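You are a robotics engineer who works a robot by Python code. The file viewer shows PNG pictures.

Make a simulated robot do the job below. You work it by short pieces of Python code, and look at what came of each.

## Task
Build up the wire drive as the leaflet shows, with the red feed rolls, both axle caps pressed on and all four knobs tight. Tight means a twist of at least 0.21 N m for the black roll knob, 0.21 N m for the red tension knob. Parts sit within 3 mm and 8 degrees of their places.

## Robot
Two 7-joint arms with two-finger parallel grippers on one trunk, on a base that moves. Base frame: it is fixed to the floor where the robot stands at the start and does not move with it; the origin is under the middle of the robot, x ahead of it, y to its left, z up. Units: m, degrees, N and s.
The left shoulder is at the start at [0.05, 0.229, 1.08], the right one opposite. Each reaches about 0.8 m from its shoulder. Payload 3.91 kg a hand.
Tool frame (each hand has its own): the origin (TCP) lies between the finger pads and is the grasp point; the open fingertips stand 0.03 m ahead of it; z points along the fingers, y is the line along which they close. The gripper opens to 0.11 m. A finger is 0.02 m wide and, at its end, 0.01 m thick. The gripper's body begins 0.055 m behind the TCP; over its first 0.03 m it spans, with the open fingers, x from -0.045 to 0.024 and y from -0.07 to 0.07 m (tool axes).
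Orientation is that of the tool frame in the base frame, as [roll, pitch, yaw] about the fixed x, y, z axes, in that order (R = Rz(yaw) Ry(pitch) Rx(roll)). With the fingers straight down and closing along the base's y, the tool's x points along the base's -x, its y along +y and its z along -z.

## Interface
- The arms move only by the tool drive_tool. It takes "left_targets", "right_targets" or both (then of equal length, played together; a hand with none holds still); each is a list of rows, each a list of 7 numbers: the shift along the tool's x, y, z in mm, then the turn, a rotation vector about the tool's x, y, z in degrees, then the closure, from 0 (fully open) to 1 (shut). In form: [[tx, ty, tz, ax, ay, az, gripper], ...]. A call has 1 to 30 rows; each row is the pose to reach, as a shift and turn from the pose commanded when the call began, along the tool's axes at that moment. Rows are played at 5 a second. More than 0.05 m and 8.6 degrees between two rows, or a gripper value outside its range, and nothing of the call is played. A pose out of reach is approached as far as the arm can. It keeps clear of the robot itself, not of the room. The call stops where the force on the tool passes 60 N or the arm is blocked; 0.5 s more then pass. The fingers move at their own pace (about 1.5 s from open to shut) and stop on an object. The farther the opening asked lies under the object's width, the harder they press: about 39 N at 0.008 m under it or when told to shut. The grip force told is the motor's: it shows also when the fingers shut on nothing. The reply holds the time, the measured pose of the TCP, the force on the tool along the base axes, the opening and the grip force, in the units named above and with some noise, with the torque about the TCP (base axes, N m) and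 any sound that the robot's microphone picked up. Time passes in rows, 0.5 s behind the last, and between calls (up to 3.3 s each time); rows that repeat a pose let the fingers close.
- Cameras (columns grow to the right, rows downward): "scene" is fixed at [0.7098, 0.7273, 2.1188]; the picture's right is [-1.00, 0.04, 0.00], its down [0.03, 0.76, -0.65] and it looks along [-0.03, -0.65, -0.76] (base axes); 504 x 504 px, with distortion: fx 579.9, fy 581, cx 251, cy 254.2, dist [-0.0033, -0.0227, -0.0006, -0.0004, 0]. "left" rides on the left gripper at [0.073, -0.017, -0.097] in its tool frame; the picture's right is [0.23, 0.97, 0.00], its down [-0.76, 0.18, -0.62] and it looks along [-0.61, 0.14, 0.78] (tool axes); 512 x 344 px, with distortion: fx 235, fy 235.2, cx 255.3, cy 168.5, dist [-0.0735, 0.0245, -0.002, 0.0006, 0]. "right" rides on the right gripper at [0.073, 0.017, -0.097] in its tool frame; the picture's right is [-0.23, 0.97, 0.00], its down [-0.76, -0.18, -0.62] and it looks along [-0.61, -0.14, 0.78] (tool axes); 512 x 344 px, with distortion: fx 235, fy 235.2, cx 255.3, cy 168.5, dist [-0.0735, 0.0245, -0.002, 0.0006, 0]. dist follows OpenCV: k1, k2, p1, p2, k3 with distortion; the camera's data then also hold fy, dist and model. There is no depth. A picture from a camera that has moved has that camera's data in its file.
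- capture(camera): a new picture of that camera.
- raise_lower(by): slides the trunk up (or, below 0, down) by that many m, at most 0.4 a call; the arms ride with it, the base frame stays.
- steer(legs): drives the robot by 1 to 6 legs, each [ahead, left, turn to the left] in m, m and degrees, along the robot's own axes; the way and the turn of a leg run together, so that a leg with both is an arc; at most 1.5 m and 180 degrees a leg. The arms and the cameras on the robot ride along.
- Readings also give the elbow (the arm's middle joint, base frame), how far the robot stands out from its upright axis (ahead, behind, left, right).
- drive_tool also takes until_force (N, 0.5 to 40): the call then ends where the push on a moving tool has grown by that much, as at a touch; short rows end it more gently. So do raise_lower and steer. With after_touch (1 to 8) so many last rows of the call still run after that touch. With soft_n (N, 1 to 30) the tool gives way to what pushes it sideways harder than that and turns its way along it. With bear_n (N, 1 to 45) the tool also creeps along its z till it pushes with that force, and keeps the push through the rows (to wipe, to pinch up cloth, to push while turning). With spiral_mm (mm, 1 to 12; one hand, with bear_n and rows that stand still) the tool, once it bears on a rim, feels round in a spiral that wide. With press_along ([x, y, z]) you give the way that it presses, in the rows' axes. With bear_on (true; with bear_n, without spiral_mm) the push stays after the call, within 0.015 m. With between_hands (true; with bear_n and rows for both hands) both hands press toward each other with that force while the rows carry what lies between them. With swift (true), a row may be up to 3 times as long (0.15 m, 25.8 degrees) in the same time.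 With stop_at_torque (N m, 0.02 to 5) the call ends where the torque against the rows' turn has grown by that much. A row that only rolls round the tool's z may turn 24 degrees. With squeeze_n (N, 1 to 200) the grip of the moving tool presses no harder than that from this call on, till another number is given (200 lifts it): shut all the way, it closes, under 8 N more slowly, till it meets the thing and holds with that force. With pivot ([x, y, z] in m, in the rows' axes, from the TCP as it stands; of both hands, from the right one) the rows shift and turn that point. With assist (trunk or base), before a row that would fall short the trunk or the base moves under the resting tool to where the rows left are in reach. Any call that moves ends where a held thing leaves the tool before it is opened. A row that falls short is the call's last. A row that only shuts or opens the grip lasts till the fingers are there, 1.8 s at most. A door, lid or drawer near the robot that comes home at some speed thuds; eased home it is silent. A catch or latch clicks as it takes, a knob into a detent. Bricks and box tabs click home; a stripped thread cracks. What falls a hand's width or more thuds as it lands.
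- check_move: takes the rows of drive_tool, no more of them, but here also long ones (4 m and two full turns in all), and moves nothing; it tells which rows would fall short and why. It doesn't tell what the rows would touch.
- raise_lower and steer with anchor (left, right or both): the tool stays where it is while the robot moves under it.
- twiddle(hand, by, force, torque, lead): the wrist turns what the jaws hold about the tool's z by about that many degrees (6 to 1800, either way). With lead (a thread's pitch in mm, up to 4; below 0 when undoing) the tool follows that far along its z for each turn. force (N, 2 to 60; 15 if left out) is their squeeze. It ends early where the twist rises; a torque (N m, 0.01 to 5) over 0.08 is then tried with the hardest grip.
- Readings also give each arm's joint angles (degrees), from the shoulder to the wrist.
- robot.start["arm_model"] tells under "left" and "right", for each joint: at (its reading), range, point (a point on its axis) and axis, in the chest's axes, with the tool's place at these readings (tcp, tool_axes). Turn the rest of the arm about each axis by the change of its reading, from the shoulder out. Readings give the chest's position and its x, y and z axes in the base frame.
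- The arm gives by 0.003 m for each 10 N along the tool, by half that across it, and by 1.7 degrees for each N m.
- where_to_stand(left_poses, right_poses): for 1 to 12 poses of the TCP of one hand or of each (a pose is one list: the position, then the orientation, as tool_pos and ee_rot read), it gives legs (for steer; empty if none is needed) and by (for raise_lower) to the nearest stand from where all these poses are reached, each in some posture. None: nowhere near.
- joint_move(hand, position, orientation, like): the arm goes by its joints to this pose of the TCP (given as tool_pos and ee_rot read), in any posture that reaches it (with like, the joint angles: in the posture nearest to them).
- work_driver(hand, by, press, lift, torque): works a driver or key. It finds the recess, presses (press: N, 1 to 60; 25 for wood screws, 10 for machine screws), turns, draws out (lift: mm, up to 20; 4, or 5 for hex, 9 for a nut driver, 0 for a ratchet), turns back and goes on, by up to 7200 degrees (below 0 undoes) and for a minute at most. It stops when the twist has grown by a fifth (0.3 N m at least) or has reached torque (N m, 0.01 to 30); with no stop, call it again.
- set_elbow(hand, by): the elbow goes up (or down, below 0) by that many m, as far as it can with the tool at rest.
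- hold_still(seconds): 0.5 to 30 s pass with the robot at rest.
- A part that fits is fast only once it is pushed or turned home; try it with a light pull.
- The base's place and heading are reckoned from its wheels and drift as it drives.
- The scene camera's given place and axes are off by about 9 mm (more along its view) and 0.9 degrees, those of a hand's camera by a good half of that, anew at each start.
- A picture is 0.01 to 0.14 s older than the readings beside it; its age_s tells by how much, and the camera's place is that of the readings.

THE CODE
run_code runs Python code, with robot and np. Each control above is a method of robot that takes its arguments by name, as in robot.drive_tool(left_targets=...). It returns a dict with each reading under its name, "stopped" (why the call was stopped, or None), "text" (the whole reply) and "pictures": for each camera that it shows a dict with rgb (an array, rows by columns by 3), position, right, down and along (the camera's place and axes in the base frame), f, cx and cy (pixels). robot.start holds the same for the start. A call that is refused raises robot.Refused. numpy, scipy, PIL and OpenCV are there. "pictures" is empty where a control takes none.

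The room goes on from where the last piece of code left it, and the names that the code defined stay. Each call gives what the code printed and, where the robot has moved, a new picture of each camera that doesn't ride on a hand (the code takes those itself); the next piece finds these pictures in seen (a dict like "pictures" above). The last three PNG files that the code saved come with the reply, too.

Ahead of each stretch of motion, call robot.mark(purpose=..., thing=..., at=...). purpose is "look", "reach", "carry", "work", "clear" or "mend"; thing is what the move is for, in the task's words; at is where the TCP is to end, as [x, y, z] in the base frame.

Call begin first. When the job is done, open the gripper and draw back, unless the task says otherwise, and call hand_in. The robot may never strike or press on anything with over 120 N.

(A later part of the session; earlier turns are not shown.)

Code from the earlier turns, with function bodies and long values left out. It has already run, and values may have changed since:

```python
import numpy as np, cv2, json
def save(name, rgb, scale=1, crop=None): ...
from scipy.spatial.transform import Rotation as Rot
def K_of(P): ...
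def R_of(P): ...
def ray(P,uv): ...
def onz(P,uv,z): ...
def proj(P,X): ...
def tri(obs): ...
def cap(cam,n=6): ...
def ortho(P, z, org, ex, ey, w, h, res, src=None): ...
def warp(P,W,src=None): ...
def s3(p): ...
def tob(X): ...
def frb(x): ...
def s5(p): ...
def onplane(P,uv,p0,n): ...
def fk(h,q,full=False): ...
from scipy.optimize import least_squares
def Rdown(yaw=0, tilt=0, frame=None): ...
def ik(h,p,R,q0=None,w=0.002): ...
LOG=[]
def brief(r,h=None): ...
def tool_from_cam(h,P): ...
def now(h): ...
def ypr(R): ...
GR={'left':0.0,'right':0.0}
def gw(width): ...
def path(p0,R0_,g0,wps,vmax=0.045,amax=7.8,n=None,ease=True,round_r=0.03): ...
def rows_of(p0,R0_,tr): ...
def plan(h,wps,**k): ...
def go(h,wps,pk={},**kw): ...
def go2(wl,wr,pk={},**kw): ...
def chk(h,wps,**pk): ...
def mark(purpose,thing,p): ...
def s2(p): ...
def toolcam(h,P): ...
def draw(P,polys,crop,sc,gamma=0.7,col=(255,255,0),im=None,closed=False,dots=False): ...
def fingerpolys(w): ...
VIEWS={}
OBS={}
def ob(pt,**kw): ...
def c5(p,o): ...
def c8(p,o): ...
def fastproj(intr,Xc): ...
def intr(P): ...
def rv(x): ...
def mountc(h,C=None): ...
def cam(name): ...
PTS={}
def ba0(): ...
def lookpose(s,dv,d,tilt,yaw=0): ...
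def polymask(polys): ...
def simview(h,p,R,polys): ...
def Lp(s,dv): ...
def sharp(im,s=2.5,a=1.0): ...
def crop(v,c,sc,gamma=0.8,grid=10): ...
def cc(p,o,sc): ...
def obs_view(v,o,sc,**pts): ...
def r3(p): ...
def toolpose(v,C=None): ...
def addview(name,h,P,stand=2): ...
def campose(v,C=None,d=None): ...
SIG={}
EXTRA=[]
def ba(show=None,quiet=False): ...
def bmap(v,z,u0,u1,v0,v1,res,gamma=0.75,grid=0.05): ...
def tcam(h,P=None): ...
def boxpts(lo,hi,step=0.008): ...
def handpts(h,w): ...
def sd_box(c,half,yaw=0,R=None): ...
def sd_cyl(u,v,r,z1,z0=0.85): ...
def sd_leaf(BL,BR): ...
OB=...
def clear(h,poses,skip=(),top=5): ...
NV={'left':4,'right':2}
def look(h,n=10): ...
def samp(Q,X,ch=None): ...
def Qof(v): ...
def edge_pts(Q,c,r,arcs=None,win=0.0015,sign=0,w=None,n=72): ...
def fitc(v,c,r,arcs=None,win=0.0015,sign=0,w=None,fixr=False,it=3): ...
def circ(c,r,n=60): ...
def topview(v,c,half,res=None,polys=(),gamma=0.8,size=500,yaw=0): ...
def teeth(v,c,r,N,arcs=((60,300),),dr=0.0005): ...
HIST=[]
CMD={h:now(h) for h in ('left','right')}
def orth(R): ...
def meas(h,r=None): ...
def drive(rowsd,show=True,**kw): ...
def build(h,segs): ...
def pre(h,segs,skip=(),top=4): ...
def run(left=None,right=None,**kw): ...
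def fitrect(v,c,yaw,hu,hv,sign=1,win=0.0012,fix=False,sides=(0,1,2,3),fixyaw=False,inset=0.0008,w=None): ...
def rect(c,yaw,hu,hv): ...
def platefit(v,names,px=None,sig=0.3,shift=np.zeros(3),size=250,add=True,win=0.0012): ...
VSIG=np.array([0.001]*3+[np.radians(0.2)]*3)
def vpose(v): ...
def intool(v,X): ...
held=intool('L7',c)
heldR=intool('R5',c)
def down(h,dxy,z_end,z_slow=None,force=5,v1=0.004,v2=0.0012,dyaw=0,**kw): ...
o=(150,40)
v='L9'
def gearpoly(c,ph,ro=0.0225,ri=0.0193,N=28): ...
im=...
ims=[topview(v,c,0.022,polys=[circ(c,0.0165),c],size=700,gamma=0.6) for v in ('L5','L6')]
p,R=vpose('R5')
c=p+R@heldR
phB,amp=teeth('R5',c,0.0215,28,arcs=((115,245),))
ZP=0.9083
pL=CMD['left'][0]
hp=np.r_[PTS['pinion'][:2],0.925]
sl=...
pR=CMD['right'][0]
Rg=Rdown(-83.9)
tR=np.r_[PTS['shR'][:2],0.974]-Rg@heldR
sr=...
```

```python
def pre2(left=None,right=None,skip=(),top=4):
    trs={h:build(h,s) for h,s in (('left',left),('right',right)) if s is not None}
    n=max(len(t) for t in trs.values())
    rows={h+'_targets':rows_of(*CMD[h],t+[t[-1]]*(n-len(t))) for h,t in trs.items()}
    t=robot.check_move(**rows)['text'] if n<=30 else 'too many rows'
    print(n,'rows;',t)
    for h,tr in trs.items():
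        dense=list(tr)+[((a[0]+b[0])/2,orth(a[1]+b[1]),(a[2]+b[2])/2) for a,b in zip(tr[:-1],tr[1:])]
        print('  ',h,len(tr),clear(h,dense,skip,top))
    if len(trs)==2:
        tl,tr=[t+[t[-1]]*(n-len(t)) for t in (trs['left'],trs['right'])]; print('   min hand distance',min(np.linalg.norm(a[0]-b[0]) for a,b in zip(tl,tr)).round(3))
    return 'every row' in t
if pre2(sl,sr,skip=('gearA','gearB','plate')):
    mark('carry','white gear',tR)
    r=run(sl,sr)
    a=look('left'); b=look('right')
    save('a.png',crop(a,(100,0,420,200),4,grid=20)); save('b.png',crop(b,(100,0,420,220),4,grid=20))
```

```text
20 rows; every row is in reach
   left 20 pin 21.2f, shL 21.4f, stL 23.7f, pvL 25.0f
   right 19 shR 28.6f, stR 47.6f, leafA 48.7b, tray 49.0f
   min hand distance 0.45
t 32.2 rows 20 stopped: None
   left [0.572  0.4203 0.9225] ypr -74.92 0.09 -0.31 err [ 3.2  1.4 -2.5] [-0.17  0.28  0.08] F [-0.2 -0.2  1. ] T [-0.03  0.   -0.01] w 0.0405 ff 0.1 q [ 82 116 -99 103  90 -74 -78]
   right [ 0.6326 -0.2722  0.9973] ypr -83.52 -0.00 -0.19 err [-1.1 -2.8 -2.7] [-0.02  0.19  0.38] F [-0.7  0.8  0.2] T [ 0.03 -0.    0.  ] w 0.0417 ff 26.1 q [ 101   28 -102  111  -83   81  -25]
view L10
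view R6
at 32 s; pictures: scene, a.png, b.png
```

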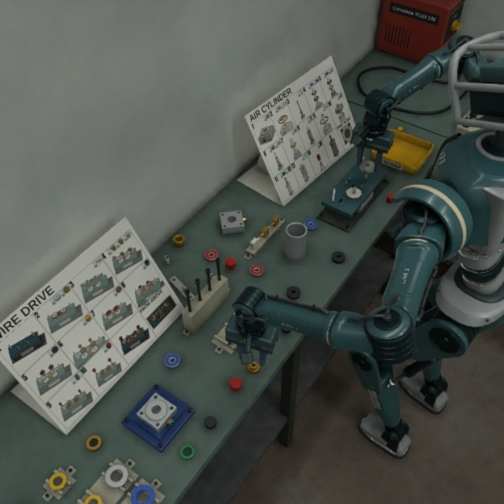

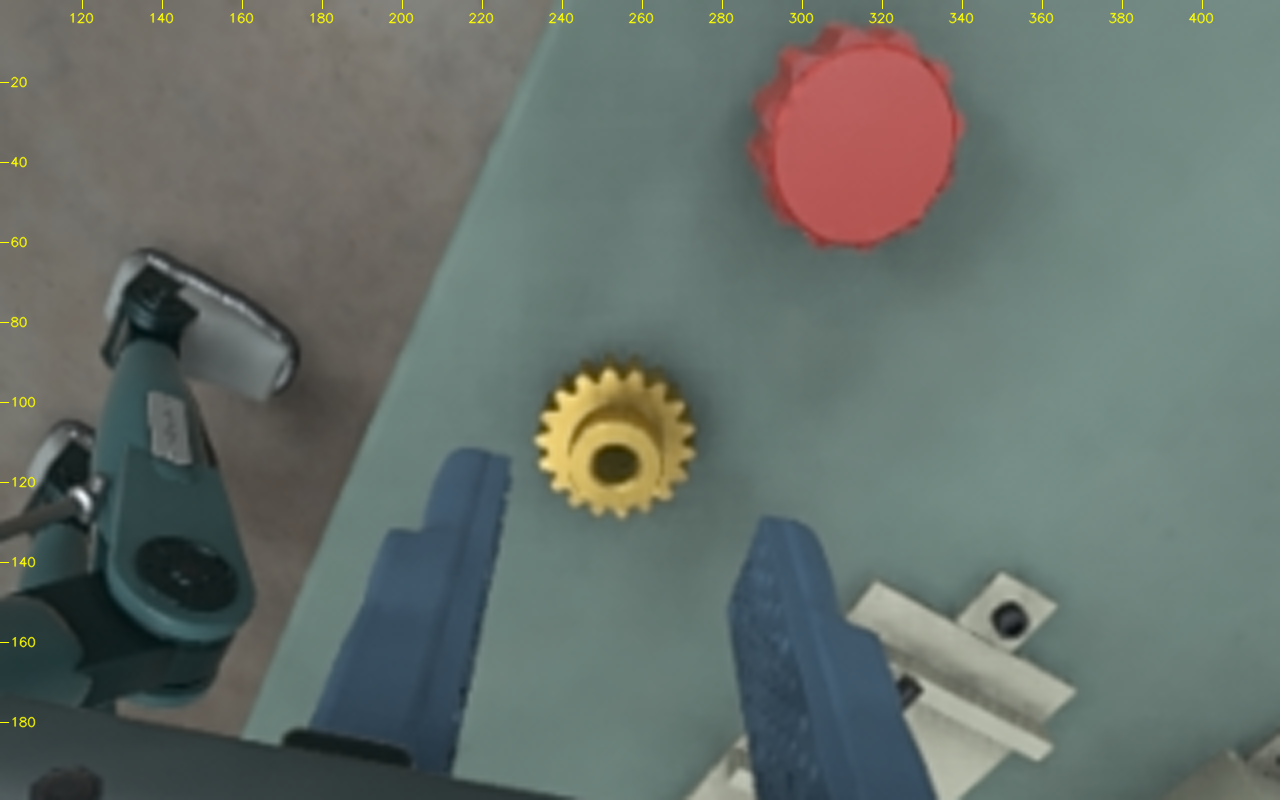

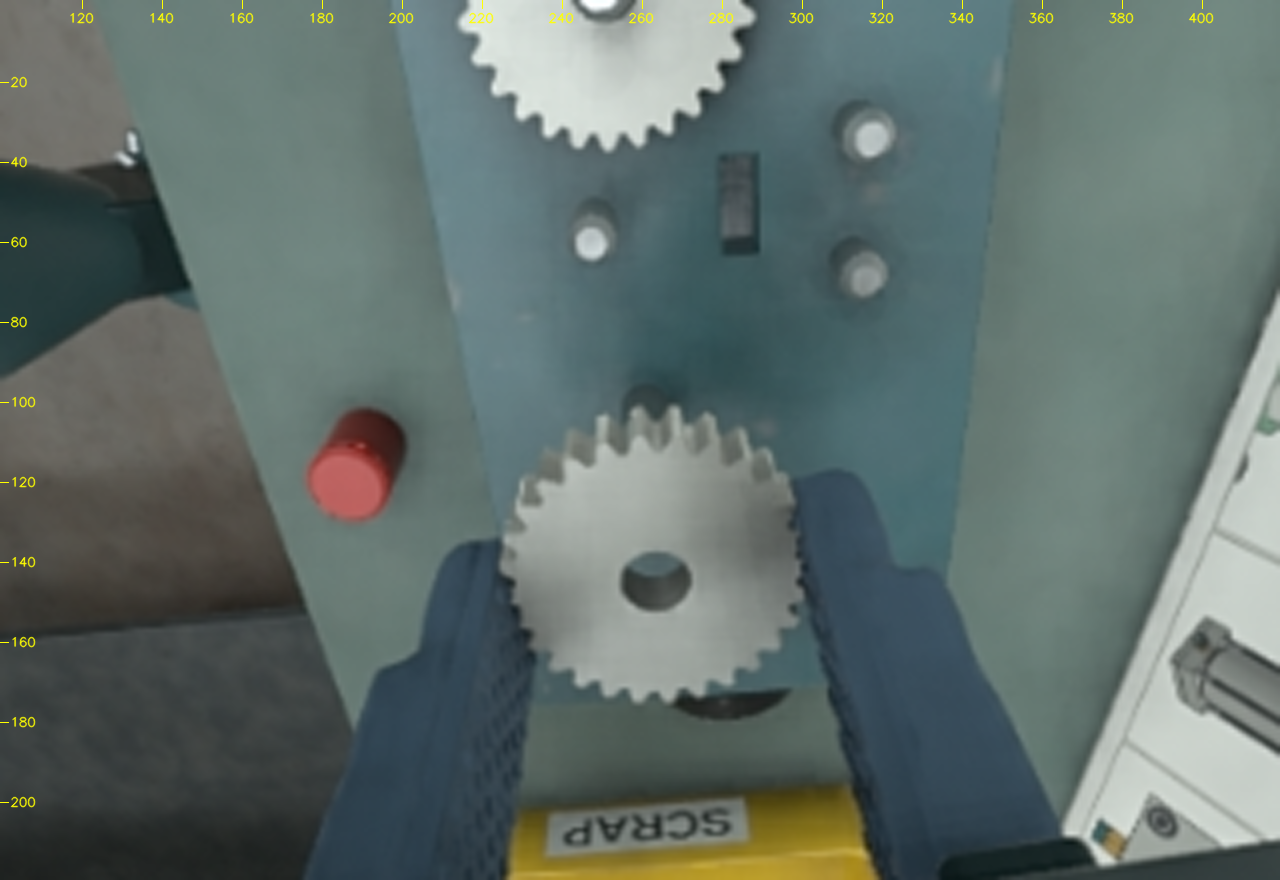

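```python
def skew(a): return np.array([[0,-a[2],a[1]],[a[2],0,-a[0]],[-a[1],a[0],0]])
KP={h:np.diag([0.001**2]*3+[np.radians(0.2)**2]*3) for h in CMD}
def drive(rowsd,show=True,**kw):
    args={h+'_targets':r for h,r in rowsd.items()}
    r=robot.drive_tool(**args,**kw); LOG.append(r)
    if show:
        print('t',r['clock'],'rows',len(list(rowsd.values())[0]),'stopped:',r['stopped'])
        known=('clock','left_','right_','trunk','robot x','stands','chest','left joints allow','right joints allow','stops so far','stopped')
        for l in r['text'].split('\n'):
            if not l.startswith(known): print('  >',l)
    for h,rw in rowsd.items():
        GR[h]=rw[-1][6]
        p,R,p2,R2=meas(h,r); pm=(p+p2)/2; Rm=orth(R+R2); p0,R0_=CMD[h]; P=KP[h]
        pts=np.array([p0]+[p0+R0_@np.array(w[:3])/1000 for w in rw]); k=len(rw); pc=pts[-1]; Qn=np.diag([0.0002**2]*3+[np.radians(0.02)**2]*3)
        special=any(kk in kw for kk in ('bear_n','soft_n','after_touch','stop_at_torque','pivot','assist'))
        if r['stopped'] and not special:
            best=(9,)
            for i in range(len(rw)):
                d=pts[i+1]-pts[i]; L=d@d
                if L<1e-10: continue
                t=np.clip((pm-pts[i])@d/L,0,1); q=pts[i]+t*d; e=np.linalg.norm(q-pm)
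                if e<best[0]: best=(e,q,i+1,d/np.sqrt(L))
            if len(best)>1: _,pc,k,dn=best; Qn[:3,:3]+=np.outer(dn,dn)*0.002**2; GR[h]=rw[k-1][6]
            if 'now the measured' in r['stopped']: special=True
        Rc=R0_@Rot.from_rotvec(rw[k-1][3:6],degrees=True).as_matrix()
        ep=pm-pc; er=Rot.from_matrix(Rm@Rc.T).as_rotvec()
        HIST.append(dict(h=h,p=p,R=R,p2=p2,R2=R2,pc=pc,Rc=Rc,chest=tob(r['chest position']),t=r['clock']))
        F=np.eye(6); F[:3,3:]=-skew(pc-p0); P=F@P@F.T+Qn
        if special or np.linalg.norm(ep)>0.006 or np.degrees(np.linalg.norm(er))>1.5: P=P+np.diag([0.005**2]*3+[np.radians(1)**2]*3)
        Fm=np.linalg.norm(r[h+'_wrist_force']); Rn=np.diag([(0.0009+0.0002*max(0,Fm-1.5))**2]*3+[np.radians(0.22)**2]*3)
        Kk=P@np.linalg.inv(P+Rn); x=Kk@np.r_[ep,er]; KP[h]=(np.eye(6)-Kk)@P
        CMD[h]=(pc+x[:3],orth(rv(x[3:])@Rc))
        if show: print('  ',h,p.round(4),'ypr %.2f %.2f %.2f'%tuple(ypr(R)),'err',(ep*1000).round(1),np.degrees(er).round(2),'F',np.round(tob(r[h+'_wrist_force']),1),'T',np.round(tob(r[h+'_torque']),2),'w',r[h+'_grip_width'],'ff',r[h+'_finger_force'],'q',np.round(r[h+'_joint angles']).astype(int))
    return r
print([( (x['p']-x['p2'])*1000).round(1).tolist() for x in HIST]); print([x['chest'].round(4).tolist() for x in HIST])
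def platesym(D,C):
    ev=(D['stL']-D['stR']+D['slotL']-D['slotR'])[:2]; ev/=np.linalg.norm(ev); eu=np.array([ev[1],-ev[0]]); c=D['slotC'][:2]; out=[]
    for a,b in (('shL','shR'),('pvL','pvR'),('stL','stR'),('slotL','slotR')):
        out+=[((D[a]+D[b])[:2]/2-c)@ev,(D[a]-D[b])[:2]@eu]
    out+=[(D['pin'][:2]-c)@ev,(D['stL']-D['pvL'])[:2]@eu,(D['slotL'][:2]-c)@eu]
    return np.array(out)/0.0001
EXTRA[:]=[platesym]
o=(100,0)
im=platefit('R6',['pin','pvL','pvR','slotC'],dict(pin=cc((591,243),o,4),pvL=cc((873,139),o,4),pvR=cc((866,279),o,4),slotC=cc((739,203),o,4)),size=250)
c,r_,e=fitc('R6',onz(cam('R6'),cc((350,485),o,4),PTS['redcyl'][2]),0.0095,arcs=[(80,280)],w=(-1,0.5,0.5),win=0.002); print(c,r_,e); ob('redcyl',R6=proj(cam('R6'),c))
c,r_,e=fitc('L10',onz(cam('L10'),cc((615,464),o,4),PTS['pinion'][2]),0.0043,sign=1); print(c,r_,e); ob('pinion',L10=proj(cam('L10'),c)); SIG[('pinion','L10')]=0.3
im2=topview('L10',c,0.02,polys=[circ(c,r_)],size=250)
obs_view('L10',o,4,tabC1=(1001,571),tabC2=(1058,606))
c,r_,e=fitc('L10',onz(cam('L10'),cc((867,145),o,4),0.882),0.0145,arcs=[(-110,110)],sign=-1,win=0.002); print('rkB',c,r_,e); ob('rkB',L10=proj(cam('L10'),c)); obs_view('S0',(160,340),7,rkB=(531,297))
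save('a.png',np.hstack([im,im2,topview('L10',c,0.02,polys=[circ(c,r_)],size=250)]))
ba(show=['shL','shR','pin','pvL','pvR','stL','stR','slotL','slotC','slotR','pinion','tabC1','rkB','redcyl'],quiet=True)
for v in ('R6','L10'): print(v,(VIEWS[v]['d'][:3]*1000).round(1),np.degrees(VIEWS[v]['d'][3:]).round(2))
```

```text
[[0.4, -0.7, 0.7], [1.6, -1.0, 0.1], [0.2, -2.0, -0.0], [-0.4, 1.3, 0.6], [0.4, -0.2, 0.6], [0.1, -2.5, -1.1]]
[[0.2617, -0.1357, 1.1839], [0.2617, -0.1357, 1.1839], [0.2612, -0.136, 1.1833], [0.261, -0.136, 1.1832], [0.2614, -0.1345, 1.1851], [0.2614, -0.1345, 1.1851]]
  R6 pin [ 0.6257 -0.2356  0.9242] d [-2.2 -1.6] r 2.53 e 0.02
  R6 pvL [ 0.6718 -0.2252  0.9223] d [-2.2 -1.9] r 2.50 e 0.05
  R6 pvR [ 0.6716 -0.2472  0.9223] d [-2.3 -1.8] r 2.49 e 0.06
  R6 slotC [ 0.6514 -0.2359  0.9082] d [-2.5 -1.8] yaw -1.9 3.85 8.57 e 0.04
[ 0.55080429 -0.29955162  0.87003831] 0.010549428354511246 0.040426244653921375
[0.57022122 0.4183288  0.86384883] 0.00468066714691762 0.14213321822650882
rkB [0.57388843 0.48672541 0.882     ] 0.013268088446449625 0.12223155491238556
rms 0.46 max 3.4
scene [ 30.5 -10.6 -12.7] [ 0.26 -0.41  0.84] +- [4.8 2.7 4.7] [0.17 0.16 0.1 ]
left [ 2.7 -0.9 -9.9] [ 0.43  0.14 -0.73] +- [0.5 0.5 0.5] [0.19 0.16 0.09]
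right [ 1.  -3.8  4.8] [ 0.08 -0.46 -0.39] +- [0.4 0.5 0.4] [0.16 0.16 0.11]
pinion [0.569  0.4187 0.864 ] [0.8 0.8 1.1] 
redcyl [ 0.5538 -0.2973  0.871 ] [0.7 0.8 1.5] 
slotL [ 0.6545 -0.1561  0.9084] [0.6 0.5 0.9] 
shL [ 0.6342 -0.198   0.9414] [0.6 0.6 1.1] 
shR [ 0.6334 -0.2702  0.9415] [0.6 0.7 1.2] 
pin [ 0.6277 -0.234   0.9245] [0.5 0.6 0.8] 
pvL [ 0.6739 -0.2235  0.9223] [0.6 0.6 0.9] 
pvR [ 0.6737 -0.2456  0.9224] [0.6 0.6 0.9] 
stL [ 0.6748 -0.1463  0.9546] [0.6 0.6 0.9] {'L7': [0.4, 1.1]}
stR [ 0.6728 -0.3228  0.9546] [0.7 0.8 1. ] 
slotC [ 0.6536 -0.2343  0.9082] [0.6 0.6 0.9] 
slotR [ 0.6528 -0.3125  0.9084] [0.7 0.7 1. ] 
tabC1 [0.6613 0.432  0.8475] [0.9 1.  1.6] 
rkB [0.5736 0.4867 0.8786] [1.4 0.8 3.9] 
R6 [ 1.9  1.4 -0.1] [ 0.06 -0.13  0.06]
L10 [-1.   0.1 -0.4] [-0.01  0.02 -0.03]
at 32 s; pictures: a.png
```

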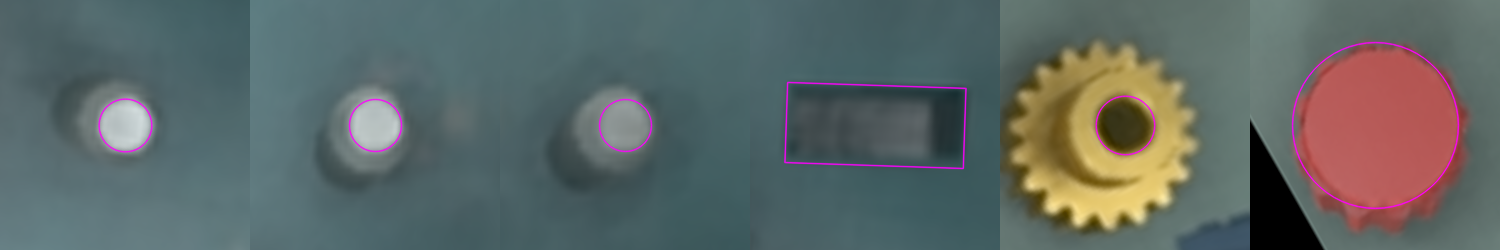

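```python
def look(h,n=10):
    NV[h]+=1; name=h[0].upper()+str(NV[h]); v=addview(name,h,cap(h,n))
    hs=[x for x in HIST if x['h']==h][-1]
    pm=(v['p']+hs['p2'])/2; Rm=orth(v['R']+hs['R2'])
    free=np.linalg.norm(LOG[-1][h+'_wrist_force'])<2.5 and np.linalg.norm(CMD[h][0]-pm)<0.004
    v['p'],v['R']=(0.5*CMD[h][0]+0.5*pm,orth(CMD[h][1]+Rm)) if free else (pm,Rm)
    v['cmd']=CMD[h]
    print('view',name); return name
def pnp(vn,extra=None):
    v=VIEWS[vn]; o=[(PTS[n],OBS[n][vn],SIG.get((n,vn),0.5)) for n in OBS if vn in OBS[n] and n in PTS]
    X=np.array([a[0] for a in o]);uv=np.array([a[1] for a in o]);sg=np.array([a[2] for a in o])
    def f(d):
        p,R=campose(v,None,d); return np.r_[((fastproj(intr(v['P']),(X-p)@R)-uv)/sg[:,None]).ravel(),d/VSIG]
    s=least_squares(f,v['d'],x_scale=0.001,loss='soft_l1'); v['d']=s.x
    print('pnp',vn,(s.x[:3]*1000).round(1),np.degrees(s.x[3:]).round(2),'res',np.abs(s.fun[:-6]).max().round(1),'pose',vpose(vn)[0].round(4),'cmd',CMD[v['h']][0].round(4))
def fuse(vn,sig=0.0004):
    h=VIEWS[vn]['h']; p,R=vpose(vn); pc,Rc=CMD[h]; P=KP[h]+np.diag([0.0004**2]*3+[0]*3)
    Rn=np.diag([sig**2]*2+[0.0008**2]+[np.radians(0.3)**2]*3); Kk=P@np.linalg.inv(P+Rn); x=Kk@np.r_[p-pc,Rot.from_matrix(R@Rc.T).as_rotvec()]
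    KP[h]=(np.eye(6)-Kk)@P; CMD[h]=(pc+x[:3],orth(rv(x[3:])@Rc))
for h in KP: KP[h]=np.diag([0.002**2]*3+[np.radians(0.25)**2]*3)
fuse('R6'); fuse('L10'); print(CMD['right'][0],CMD['left'][0])
p,R=vpose('R6'); c,r_,e=fitc('R6',p+R@heldR,0.005,sign=1); heldR=intool('R6',c); print('held',heldR*1000,r_)
phB,_=teeth('R6',c,0.0215,28,arcs=((115,245),))
cA=np.r_[PTS['shL'][:2],0.9183]; a0=np.degrees(np.arctan2(*(cam('R6')['position']-cA)[1::-1]))
phA,_=teeth('R6',cA,0.0215,28,arcs=((-160-a0,-20-a0),)); print('phases',phA,phB)
def ang(a,b): return np.degrees(np.arctan2(*(b-a)[1::-1]))
def pinphase(phg,sh):
    al=ang(PTS[sh],PTS['pin']); fg=(al-phg)*28/360; return (al+180-(0.5-fg)*20)%20
print('pinion phase wanted by A',pinphase(phA,'shL'),'by B',pinphase(phB,'shR'))
save('a.png',topview('R6',cA,0.03,polys=[gearpoly(cA,phA,0.023,0.0197)],size=600))
def wrap(x,per): return (x+per/2)%per-per/2
dy=wrap(pinphase(phB,'shR')-pinphase(phA,'shL'),20)*18/28; print('dyaw',dy)
Rg=Rdown(ypr(vpose('R6')[1])[0]+dy); seat=np.r_[PTS['shR'][:2],0.9185]-Rg@heldR
mark('carry','white gear',seat)
r=run(right=[dict(wps=[(seat+[0,0,0.040],Rg,None)],vmax=0.005,ease=False),dict(wps=[(seat+[0,0,0.004],None,None)],vmax=0.004,ease=False),dict(wps=[(seat+[0,0,-0.004],None,None)],vmax=0.0012,ease=False)],until_force=5)
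b=look('right'); save('b.png',crop(b,(150,0,400,220),4,grid=20))
```

```text
[ 0.63441731 -0.27079149  0.99716609] [0.57103046 0.42035839 0.92218227]
held [-0.59209865 -0.26793972 25.99771564] 0.005283063293074959
phases 7.5056119793358285 0.38282415587292684
pinion phase wanted by A 2.0589308270596973 by B 2.399262868192068
dyaw 0.21878488358509532
t 35.0 rows 20 stopped: stopped in row 11 (right hand): the force on the tool changed by as much as was asked; the commanded pose now lies on the row's line, as far along as the tool got
   right [ 0.6329 -0.2685  0.9661] ypr -83.49 -0.20 0.18 err [-0.8  2.1  0. ] [ 0.17 -0.17 -0.25] F [ 0.2 -0.6  0.6] T [-0.02 -0.01 -0.01] w 0.0417 ff 25.6 q [  98   27 -104  111  -88   78  -24]
view R7
at 35 s; pictures: scene, a.png, b.png
```

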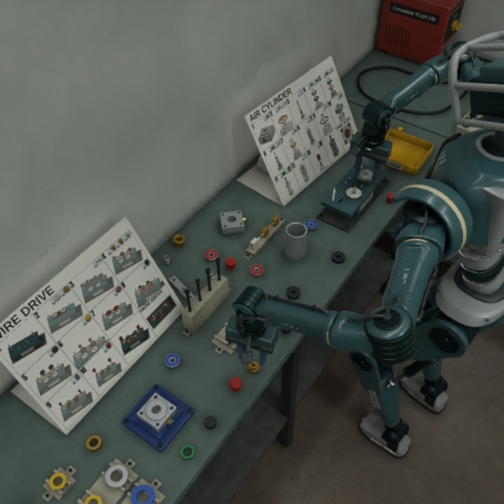

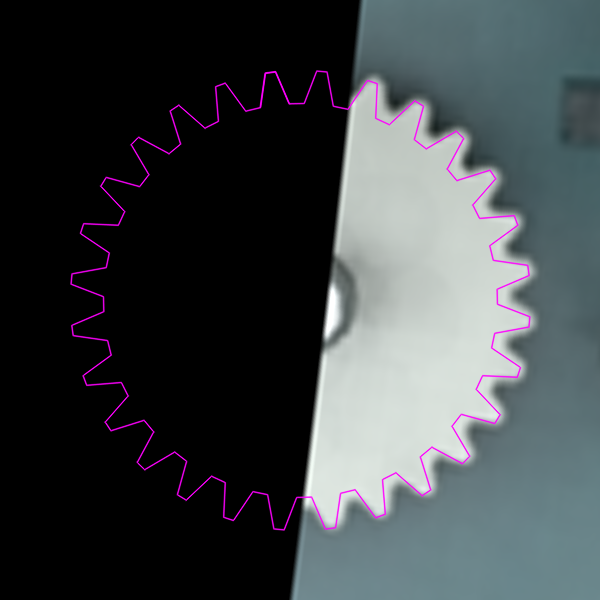

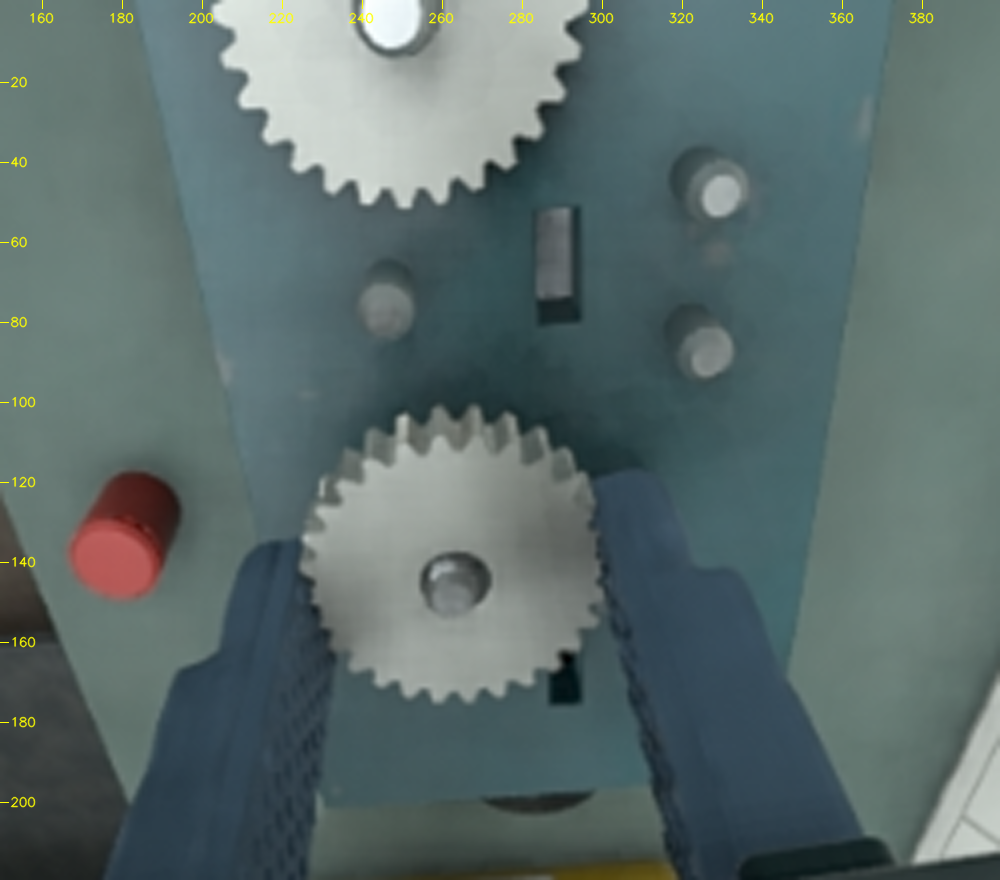

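```python
o=(150,0)
im=platefit('R7',['pvL','pvR','slotC','shL'],dict(shL=cc((392,18),o,4),pvL=cc((721,196),o,4),pvR=cc((711,357),o,4),slotC=cc((558,265),o,4)),size=300)
del OBS['shL']['R7']; SIG[('slotC','R7')]=0.5
c,r_,e=fitc('R7',onz(cam('R7'),cc((114,563),o,4),PTS['redcyl'][2]),0.0105,arcs=[(80,280)],w=(-1,0.5,0.5),win=0.002); print(c,r_,e); ob('redcyl',R7=proj(cam('R7'),c))
obs_view('R7',o,4,pin=(385,317),shR=(451,596)); 
pnp('R7'); v='R7'
p,R=vpose(v); c,r_,e=fitc(v,p+R@heldR,0.005,sign=1); print(intool(v,c)*1000,r_,'gear - shaft',(c-PTS['shR'])*1000)
save('a.png',np.hstack([im,topview(v,c,0.012,polys=[circ(c,r_),circ(PTS['shR'],0.003)],size=300)])); save('b.png',crop(v,(245,125,285,165),16,grid=5))
```

```text
R7 pvL [ 0.6729 -0.2231  0.9223] d [-1.   0.4] r 2.49 e 0.03
  R7 pvR [ 0.6727 -0.2442  0.9224] d [-1.   1.4] r 3.43 e 0.15
  R7 slotC [ 0.6523 -0.2337  0.9082] d [-1.3  0.6] yaw 0.1 3.68 8.85 e 0.09
  R7 shL [ 0.6329 -0.1975  0.9414] d [-1.3  0.5] r 3.12 e 0.03
[ 0.55173115 -0.29787544  0.87102664] 0.010517994587244206 0.06141015517142365
pnp R7 [ 0.9 -0.6 -0.3] [ 0.05 -0.23 -0.03] res 4.7 pose [ 0.634  -0.2689  0.9648] cmd [ 0.6335 -0.2691  0.965 ]
[-0.68553634 -0.37049903 25.99683175] 0.005357896572679805 gear - shaft [ 0.49242939  0.63567844 -2.70413978]
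at 35 s; pictures: a.png, b.png
```

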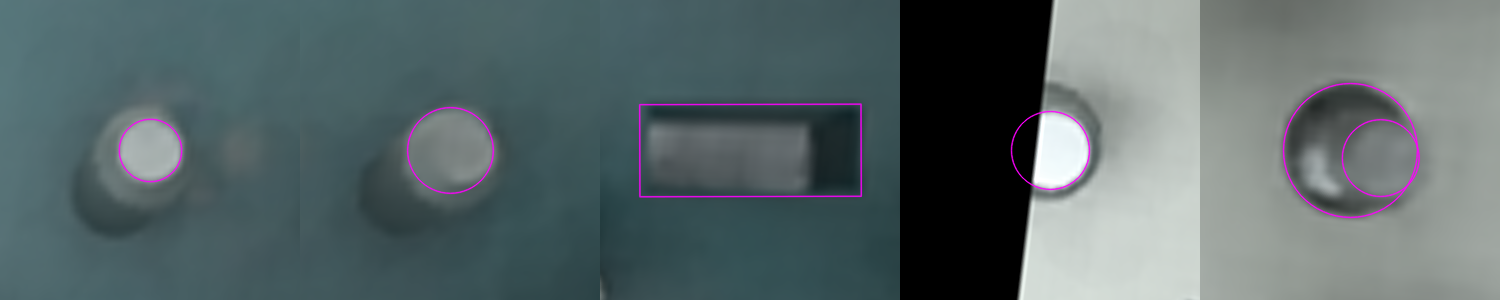

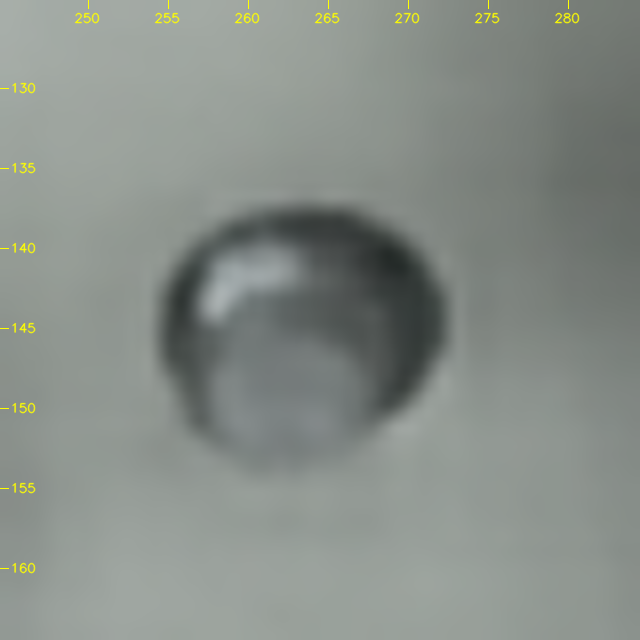

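```python
ob('pvR',R7=cc((711,357),o,4)); SIG[('pvR','R7')]=0.5; pnp('R7')
p,R=vpose(v); c=p+R@heldR; off=(c-PTS['shR'])[:2]; print(off*1000)
def down(h,dxy,z_end,z_slow=None,force=8,v1=0.004,v2=0.0012,dyaw=0,dz0=-0.001,**kw):
    p,R=CMD[h]; R2=rv([0,0,np.radians(dyaw)])@R; p1=p+np.r_[dxy,0]; segs=[]
    z_slow=z_end+0.007 if z_slow is None else z_slow
    if np.linalg.norm(dxy)>0.0002 or abs(dyaw)>0.2: p1[2]+=dz0; segs.append(dict(wps=[(p1,R2,None)],n=1,ease=False))
    if p1[2]-z_slow>0.0005: segs.append(dict(wps=[(np.r_[p1[:2],z_slow],R2,None)],vmax=v1,ease=False))
    segs.append(dict(wps=[(np.r_[p1[:2],z_end],R2,None)],vmax=v2,ease=False))
    return run(**{h:segs},until_force=force,**kw)
mark('carry','white gear',seat)
r=down('right',-off,0.9395,z_slow=0.947,force=9,v1=0.003,dz0=0)
b=look('right'); save('b.png',crop(b,(150,0,400,220),4,grid=20))
```

```text
pnp R7 [ 0.9 -0.6 -0.3] [ 0.06 -0.18  0.  ] res 1.5 pose [ 0.6341 -0.2689  0.9647] cmd [ 0.6335 -0.2691  0.965 ]
[0.63138784 0.77260745]
t 38.7 rows 15 stopped: stopped in row 15 (right hand): the force on the tool changed by as much as was asked; the commanded pose now lies on the row's line, as far along as the tool got
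   right [ 0.6326 -0.269   0.9449] ypr -83.63 -0.04 0.44 err [-0.1  0.6  0. ] [-0.03 -0.35 -0.26] F [-0.8  0.1  1.2] T [ 0.01 -0.01 -0.02] w 0.0417 ff 25.9 q [  95   27 -106  111  -91   76  -23]
view R8
at 39 s; pictures: scene, b.png
```

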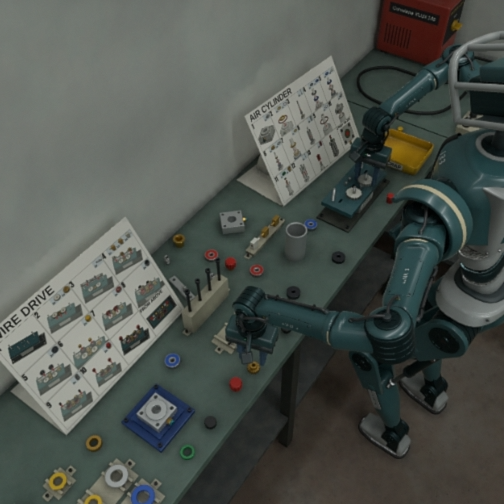

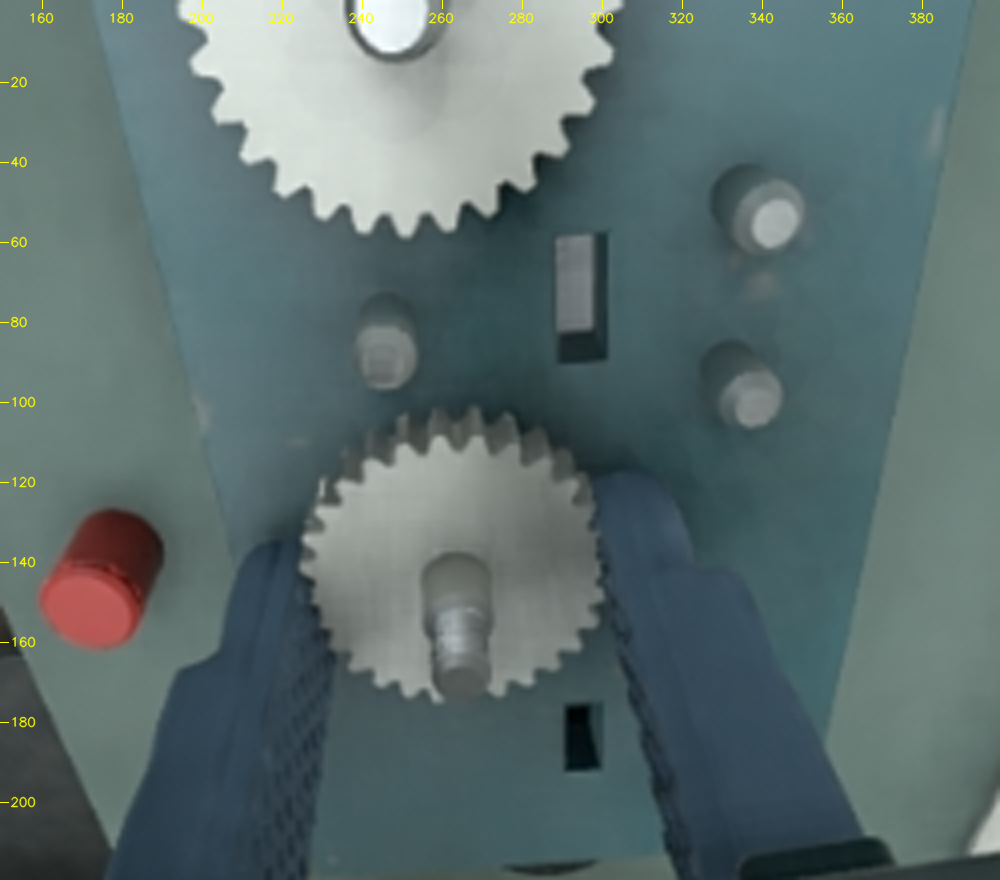

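```python
OB['gearB']=sd_cyl(*PTS['shR'][:2],0.023,0.9185)
v='R8'; p,R=vpose(v); o=(150,0)
platefit('R8',['pvL','pvR'],dict(pvL=cc((775,222),o,4),pvR=cc((756,405),o,4)),win=0.0008); obs_view('R8',o,4,pin=(383,362),shR=(462,678)); pnp(v)
phB,_=teeth(v,np.r_[PTS['shR'][:2],0.9183],0.0215,28,arcs=((115,155),(205,245))); print('phB',phB,'pinion phase wanted',pinphase(phA,'shL'),pinphase(phB,'shR'))
cp=np.r_[PTS['pinion'][:2],0.857]; php,amp=teeth('L10',cp,0.0143,18,arcs=((-180,-70),(70,180))); print('pinion phase',php,amp)
save('c.png',topview('L10',cp,0.02,polys=[gearpoly(cp,php,0.0157,0.0125,18)],size=400))
want=2.2; y0=-75; y1=y0+wrap(want-php,20); print('yaw at the plate',y1)
gp=np.r_[PTS['pinion'][:2],0.8885]; hv=np.r_[PTS['pin'][:2],1.0]
sl=[dict(wps=[(gp+[0,0,0.012],Rdown(y0),gw(0.032)),(gp,None,gw(0.028))],vmax=0.015),('grip',1.0),[(gp+[0,0,0.11],None,None),(np.array([0.60,0.1,1.04]),None,None),(hv+[0,0,0.035],Rdown(y1),None),(hv,None,None)]]
pR=CMD['right'][0]; hc=np.r_[PTS['capA'][:2],0.925]
sr=[('grip',gw(0.054)),[(pR+[0,0,0.08],None,None),(hc+[0,0.03,0.08],Rdown(-90),gw(0.035)),(hc,None,None)]]
if pre2(sl,sr,skip=('gearB','plate','pinion')):
    mark('carry','brass pinion',hv)
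    r=run(sl,sr)
    a=look('left'); b=look('right')
    save('a.png',crop(a,(130,0,430,220),4,grid=20)); save('b.png',crop(b,(100,0,512,220),3,grid=20))
```

```text
R8 pvL [ 0.6738 -0.2235  0.9223] d [-0.1  0.1] r 2.55 e 0.03
  R8 pvR [ 0.6737 -0.2457  0.9224] d [ 0.  -0.1] r 2.66 e 0.06
pnp R8 [ 0.3 -0.2 -0.6] [ 0.    0.04 -0.01] res 0.7 pose [ 0.6331 -0.2697  0.9442] cmd [ 0.6329 -0.2697  0.9448]
phB 12.247273468504632 pinion phase wanted 2.0589308270596973 3.943452826320481
pinion phase 3.2353024558077164 49.365671427012614
yaw at the plate -76.03530245580771
25 rows; every row is in reach
   left 25 shL 34.4f, shR 35.7f, keyrack 37.2f, rkB 39.5f
   right 14 pvR 7.4f, shR 21.4f, tray 26.6f, pvL 28.7f
   min hand distance 0.413
t 44.0 rows 25 stopped: None
   left [ 0.6266 -0.2359  0.9988] ypr -75.84 0.03 -0.18 err [-1.3 -1.2 -1.6] [-0.06  0.18  0.22] F [ 0.6 -0.7 -0.8] T [0.02 0.01 0.02] w 0.0168 ff 26.4 q [ 85  11 -85 101  86 -95  24]
   right [ 0.6765 -0.6352  0.9251] ypr -89.99 0.06 -0.08 err [-1.2  1.9 -0.1] [-0.08  0.09 -0.05] F [-0.  -0.6 -0.1] T [-0.02  0.04 -0.01] w 0.0349 ff 0.1 q [  90   61 -105   80  -87   76  -81]
view L11
view R9
at 44 s; pictures: scene, c.png, a.png, b.png
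```

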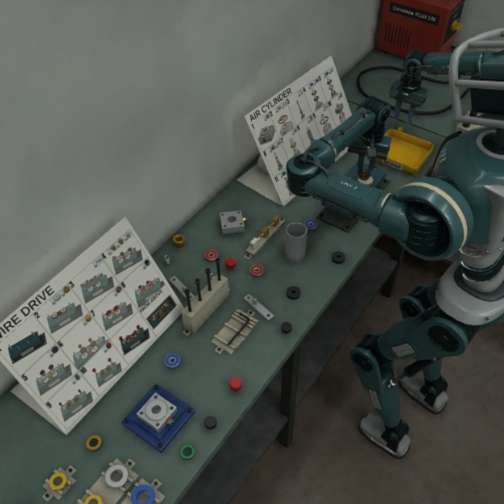

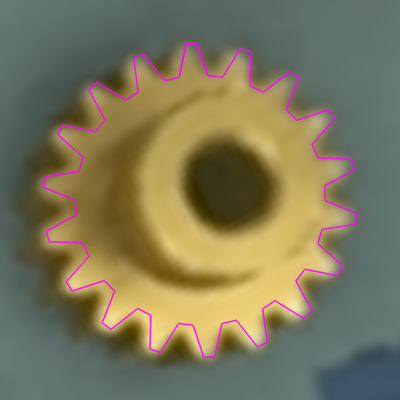

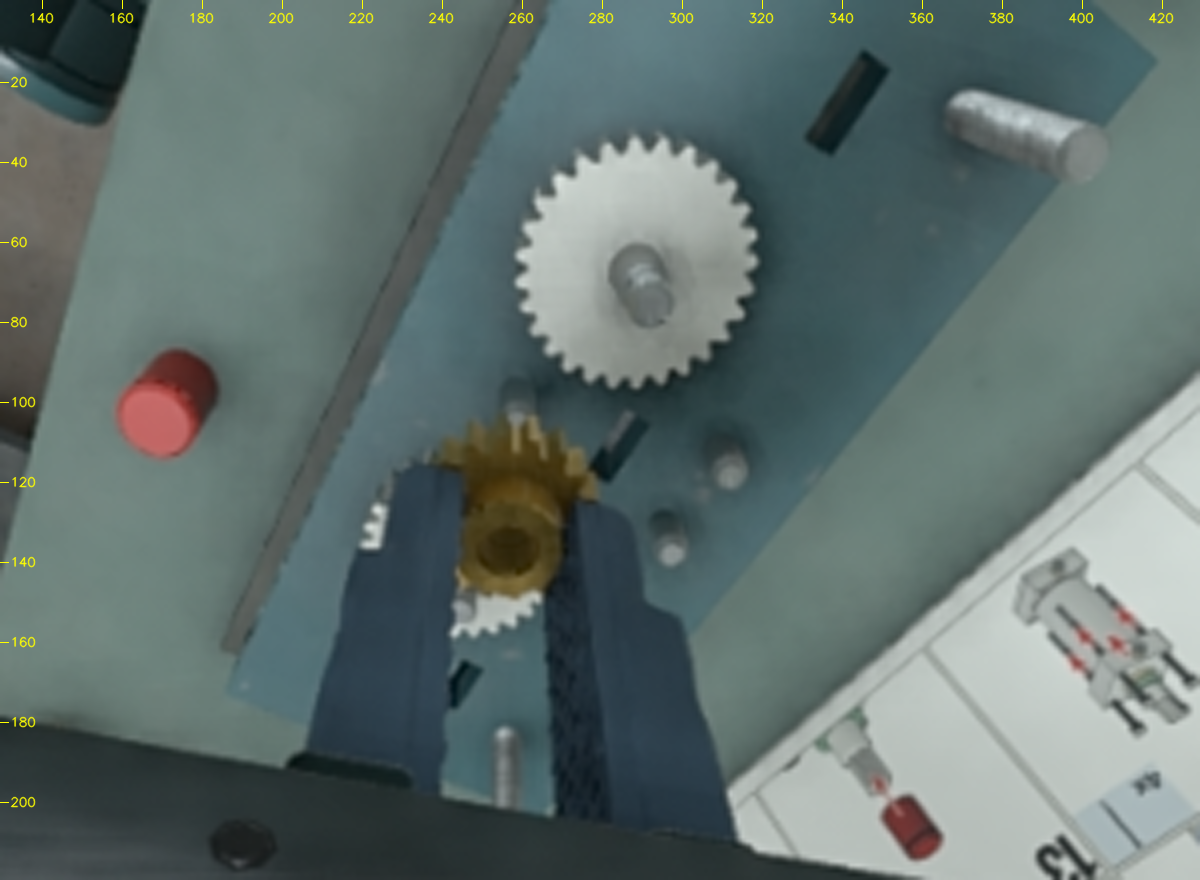

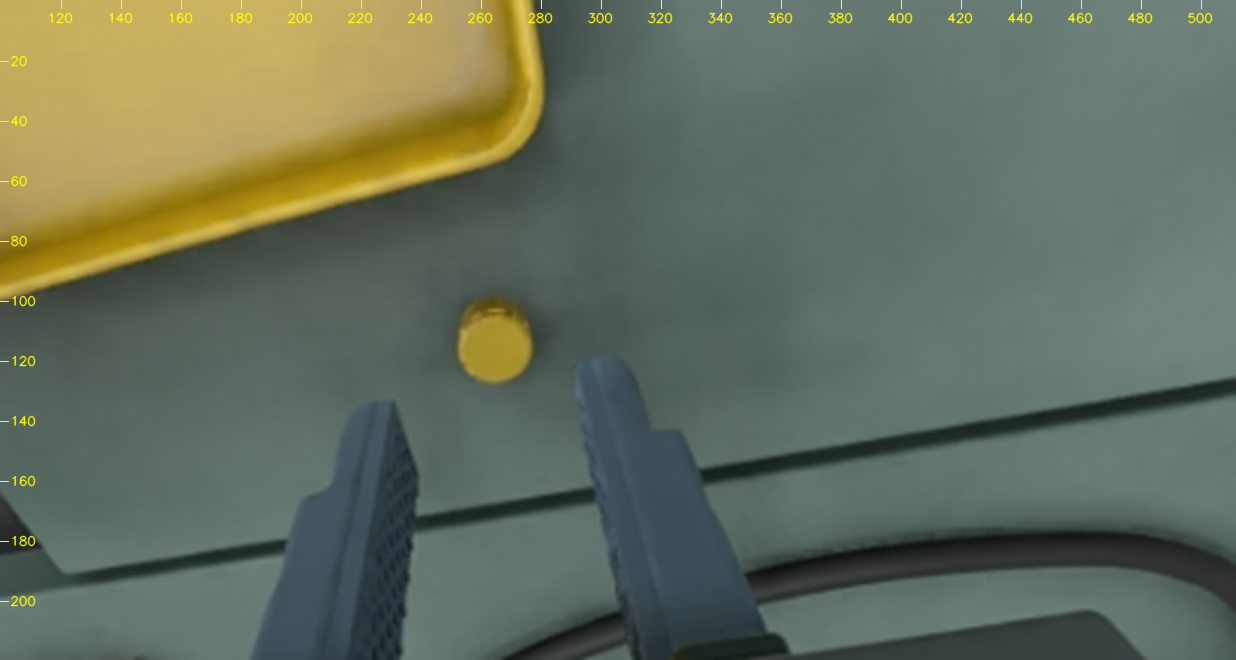

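```python
v='L11'; o=(130,0)
def mk(v,o,sc,sig=0.5,**pts):
    obs_view(v,o,sc,**pts)
    for n in pts: SIG[(n,v)]=sig
def redfit(v,px=None):
    c0=PTS['redcyl'] if px is None else onz(cam(v),px,PTS['redcyl'][2])
    c,r_,e=fitc(v,c0,0.0105,arcs=[(80,280)],w=(-1,0.5,0.5),win=0.002); print('  redcyl',((c-PTS['redcyl'])*1000).round(1),round(r_,5),round(e,2)); ob('redcyl',**{v:proj(cam(v),c)}); SIG[('redcyl',v)]=0.4
mk(v,o,4,pvL=(732,476),pvR=(672,551),shL=(655,307),stL=(1086,153),pcBL=(1158,62),pcFR=(224,692)); SIG[('pcFR',v)]=1
im=platefit(v,['slotL'],dict(slotL=cc((847,103),o,4))); redfit(v,cc((159,420),o,4)); pnp(v)
p,R=vpose(v); c=onz(cam(v),cc((506,549),o,4),p[2]-0.0245); c,r_,e=fitc(v,c,0.0044,sign=1); held=intool(v,c); print('held',held*1000,r_,e)
c2,r2,e2=fitc(v,c,0.0095,arcs=[(-40,40),(150,210)],sign=-1); print(intool(v,c2)*1000,r2,e2)
ct=p+R@(held+[0,0,0.007]); php,amp=teeth(v,ct,0.0143,18,arcs=((-45,45),)); print('pinion phase',php,amp)
phA2,_=teeth(v,np.r_[PTS['shL'][:2],0.9183],0.0215,28,arcs=((70,290),)); print('phA',phA2,pinphase(phA2,'shL'))
save('a.png',np.hstack([topview(v,ct,0.022,polys=[gearpoly(ct,php,0.0157,0.0125,18),circ(c,r_)],size=500,gamma=0.6),topview(v,np.r_[PTS['shL'][:2],0.9183],0.05,polys=[gearpoly(np.r_[PTS['shL'][:2],0.9183],phA2,0.023,0.0197),gearpoly(np.r_[PTS['shR'][:2],0.9183],phB,0.023,0.0197)],size=500),
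  topview(v,np.r_[PTS['shR'][:2],0.9183],0.03,polys=[gearpoly(np.r_[PTS['shR'][:2],0.9183],0.0,0.023,0.0197)],size=500)]))
```

```text
L11 slotL [ 0.6549 -0.1553  0.9084] d [0.4 0.7] yaw -0.7 3.36 8.35 e 0.04
  redcyl [-0.2  0.9  0. ] 0.01042 0.04
pnp L11 [-0.5 -1.1  0.5] [ 0.12 -0.09  0.14] res 1.8 pose [ 0.6261 -0.2359  0.9991] cmd [ 0.6268 -0.2344  0.9987]
held [ 0.4226069   0.3933567  24.50106548] 0.004769304445184081 0.124790648573069
[ 0.08600858  0.45651516 24.50023059] 0.010127724588312658 0.3006814564628538
pinion phase 13.872462146315353 8.497094165963011
phA 7.058503353574233 2.754433133799921
at 44 s; pictures: a.png
```

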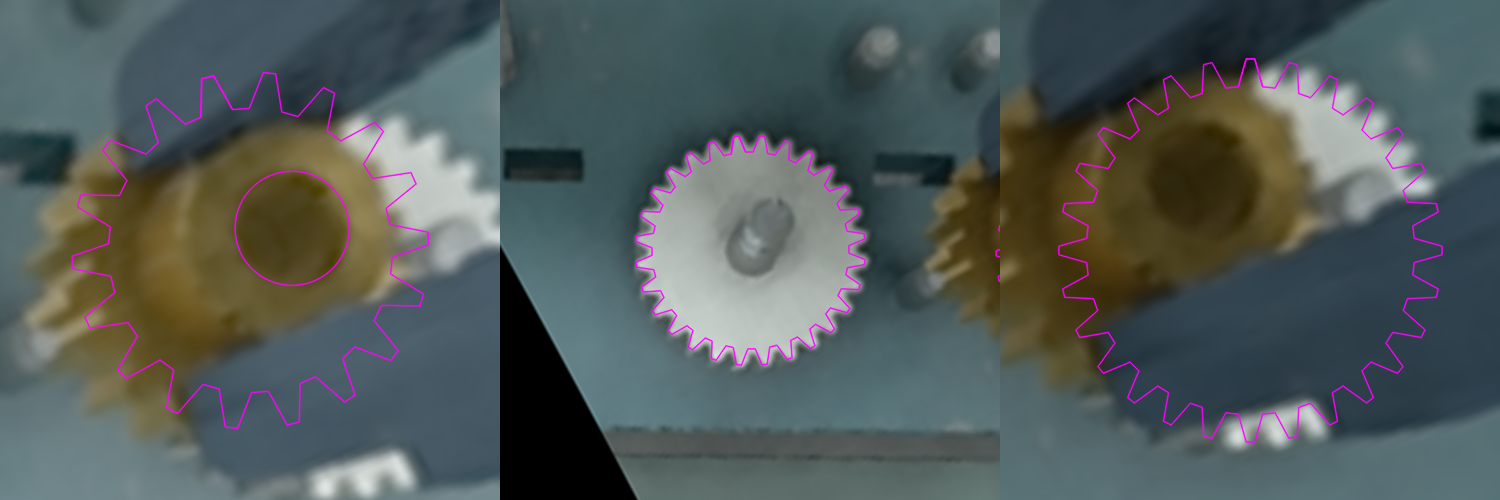

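```python
cb=p+R@(held+[0,0,0.017]); ph2,amp=teeth(v,cb,0.0148,18,arcs=((-50,50),)); print(ph2,amp)
save('a.png',np.hstack([topview(v,cb,0.02,polys=[gearpoly(cb,ph,0.0157,0.0125,18)],size=700,gamma=0.55) for ph in (2.2,ph2)]))
```

```text
14.860827130033329 9.142848786383594
at 44 s; pictures: a.png
```

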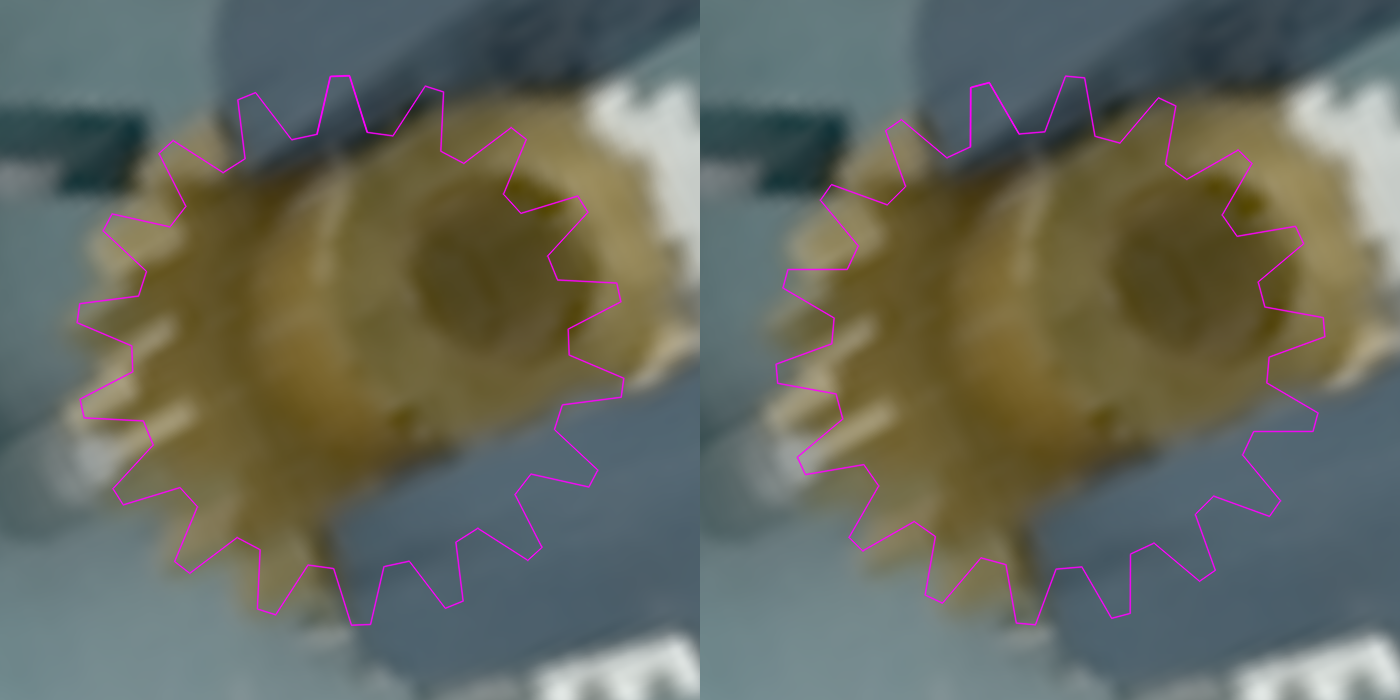

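```python
fuse(v)
def place(h,seat,R,z_entry,force=9,over=0.0055,vfast=0.005,vin=0.003,vslow=0.0012,slow=0.0025,**kw):
    """to a point over the entry, then straight down through the seat; ends at a touch"""
    segs=[dict(wps=[(np.r_[seat[:2],z_entry],R,None)],vmax=vfast,ease=False)]
    if z_entry-seat[2]-slow>0.001: segs.append(dict(wps=[(seat+[0,0,slow],None,None)],vmax=vin,ease=False))
    segs.append(dict(wps=[(seat-[0,0,over],None,None)],vmax=vslow,ease=False))
    return run(**{h:segs},until_force=force,**kw)
Rg=Rdown(-75.5); seat=np.r_[PTS['pin'][:2],0.9253]-Rg@held; print(seat)
mark('carry','brass pinion',seat)
r=place('left',seat,Rg,0.972)
a=look('left'); save('a.png',crop(a,(130,0,430,220),4,grid=20))
```

```text
[ 0.62739566 -0.234545    0.94980107]
t 48.5 rows 20 stopped: stopped in row 20 (left hand): the force on the tool changed by as much as was asked; the commanded pose now lies on the row's line, as far along as the tool got
   left [ 0.6286 -0.2342  0.9525] ypr -75.41 0.04 -0.26 err [0.4 0.1 0. ] [-0.19  0.24  0.14] F [-2.8 -1.1  0.4] T [-0.03  0.07 -0.01] w 0.0168 ff 26.6 q [ 80  11 -89 100  81 -91  24]
view L12
at 48 s; pictures: scene, a.png
```

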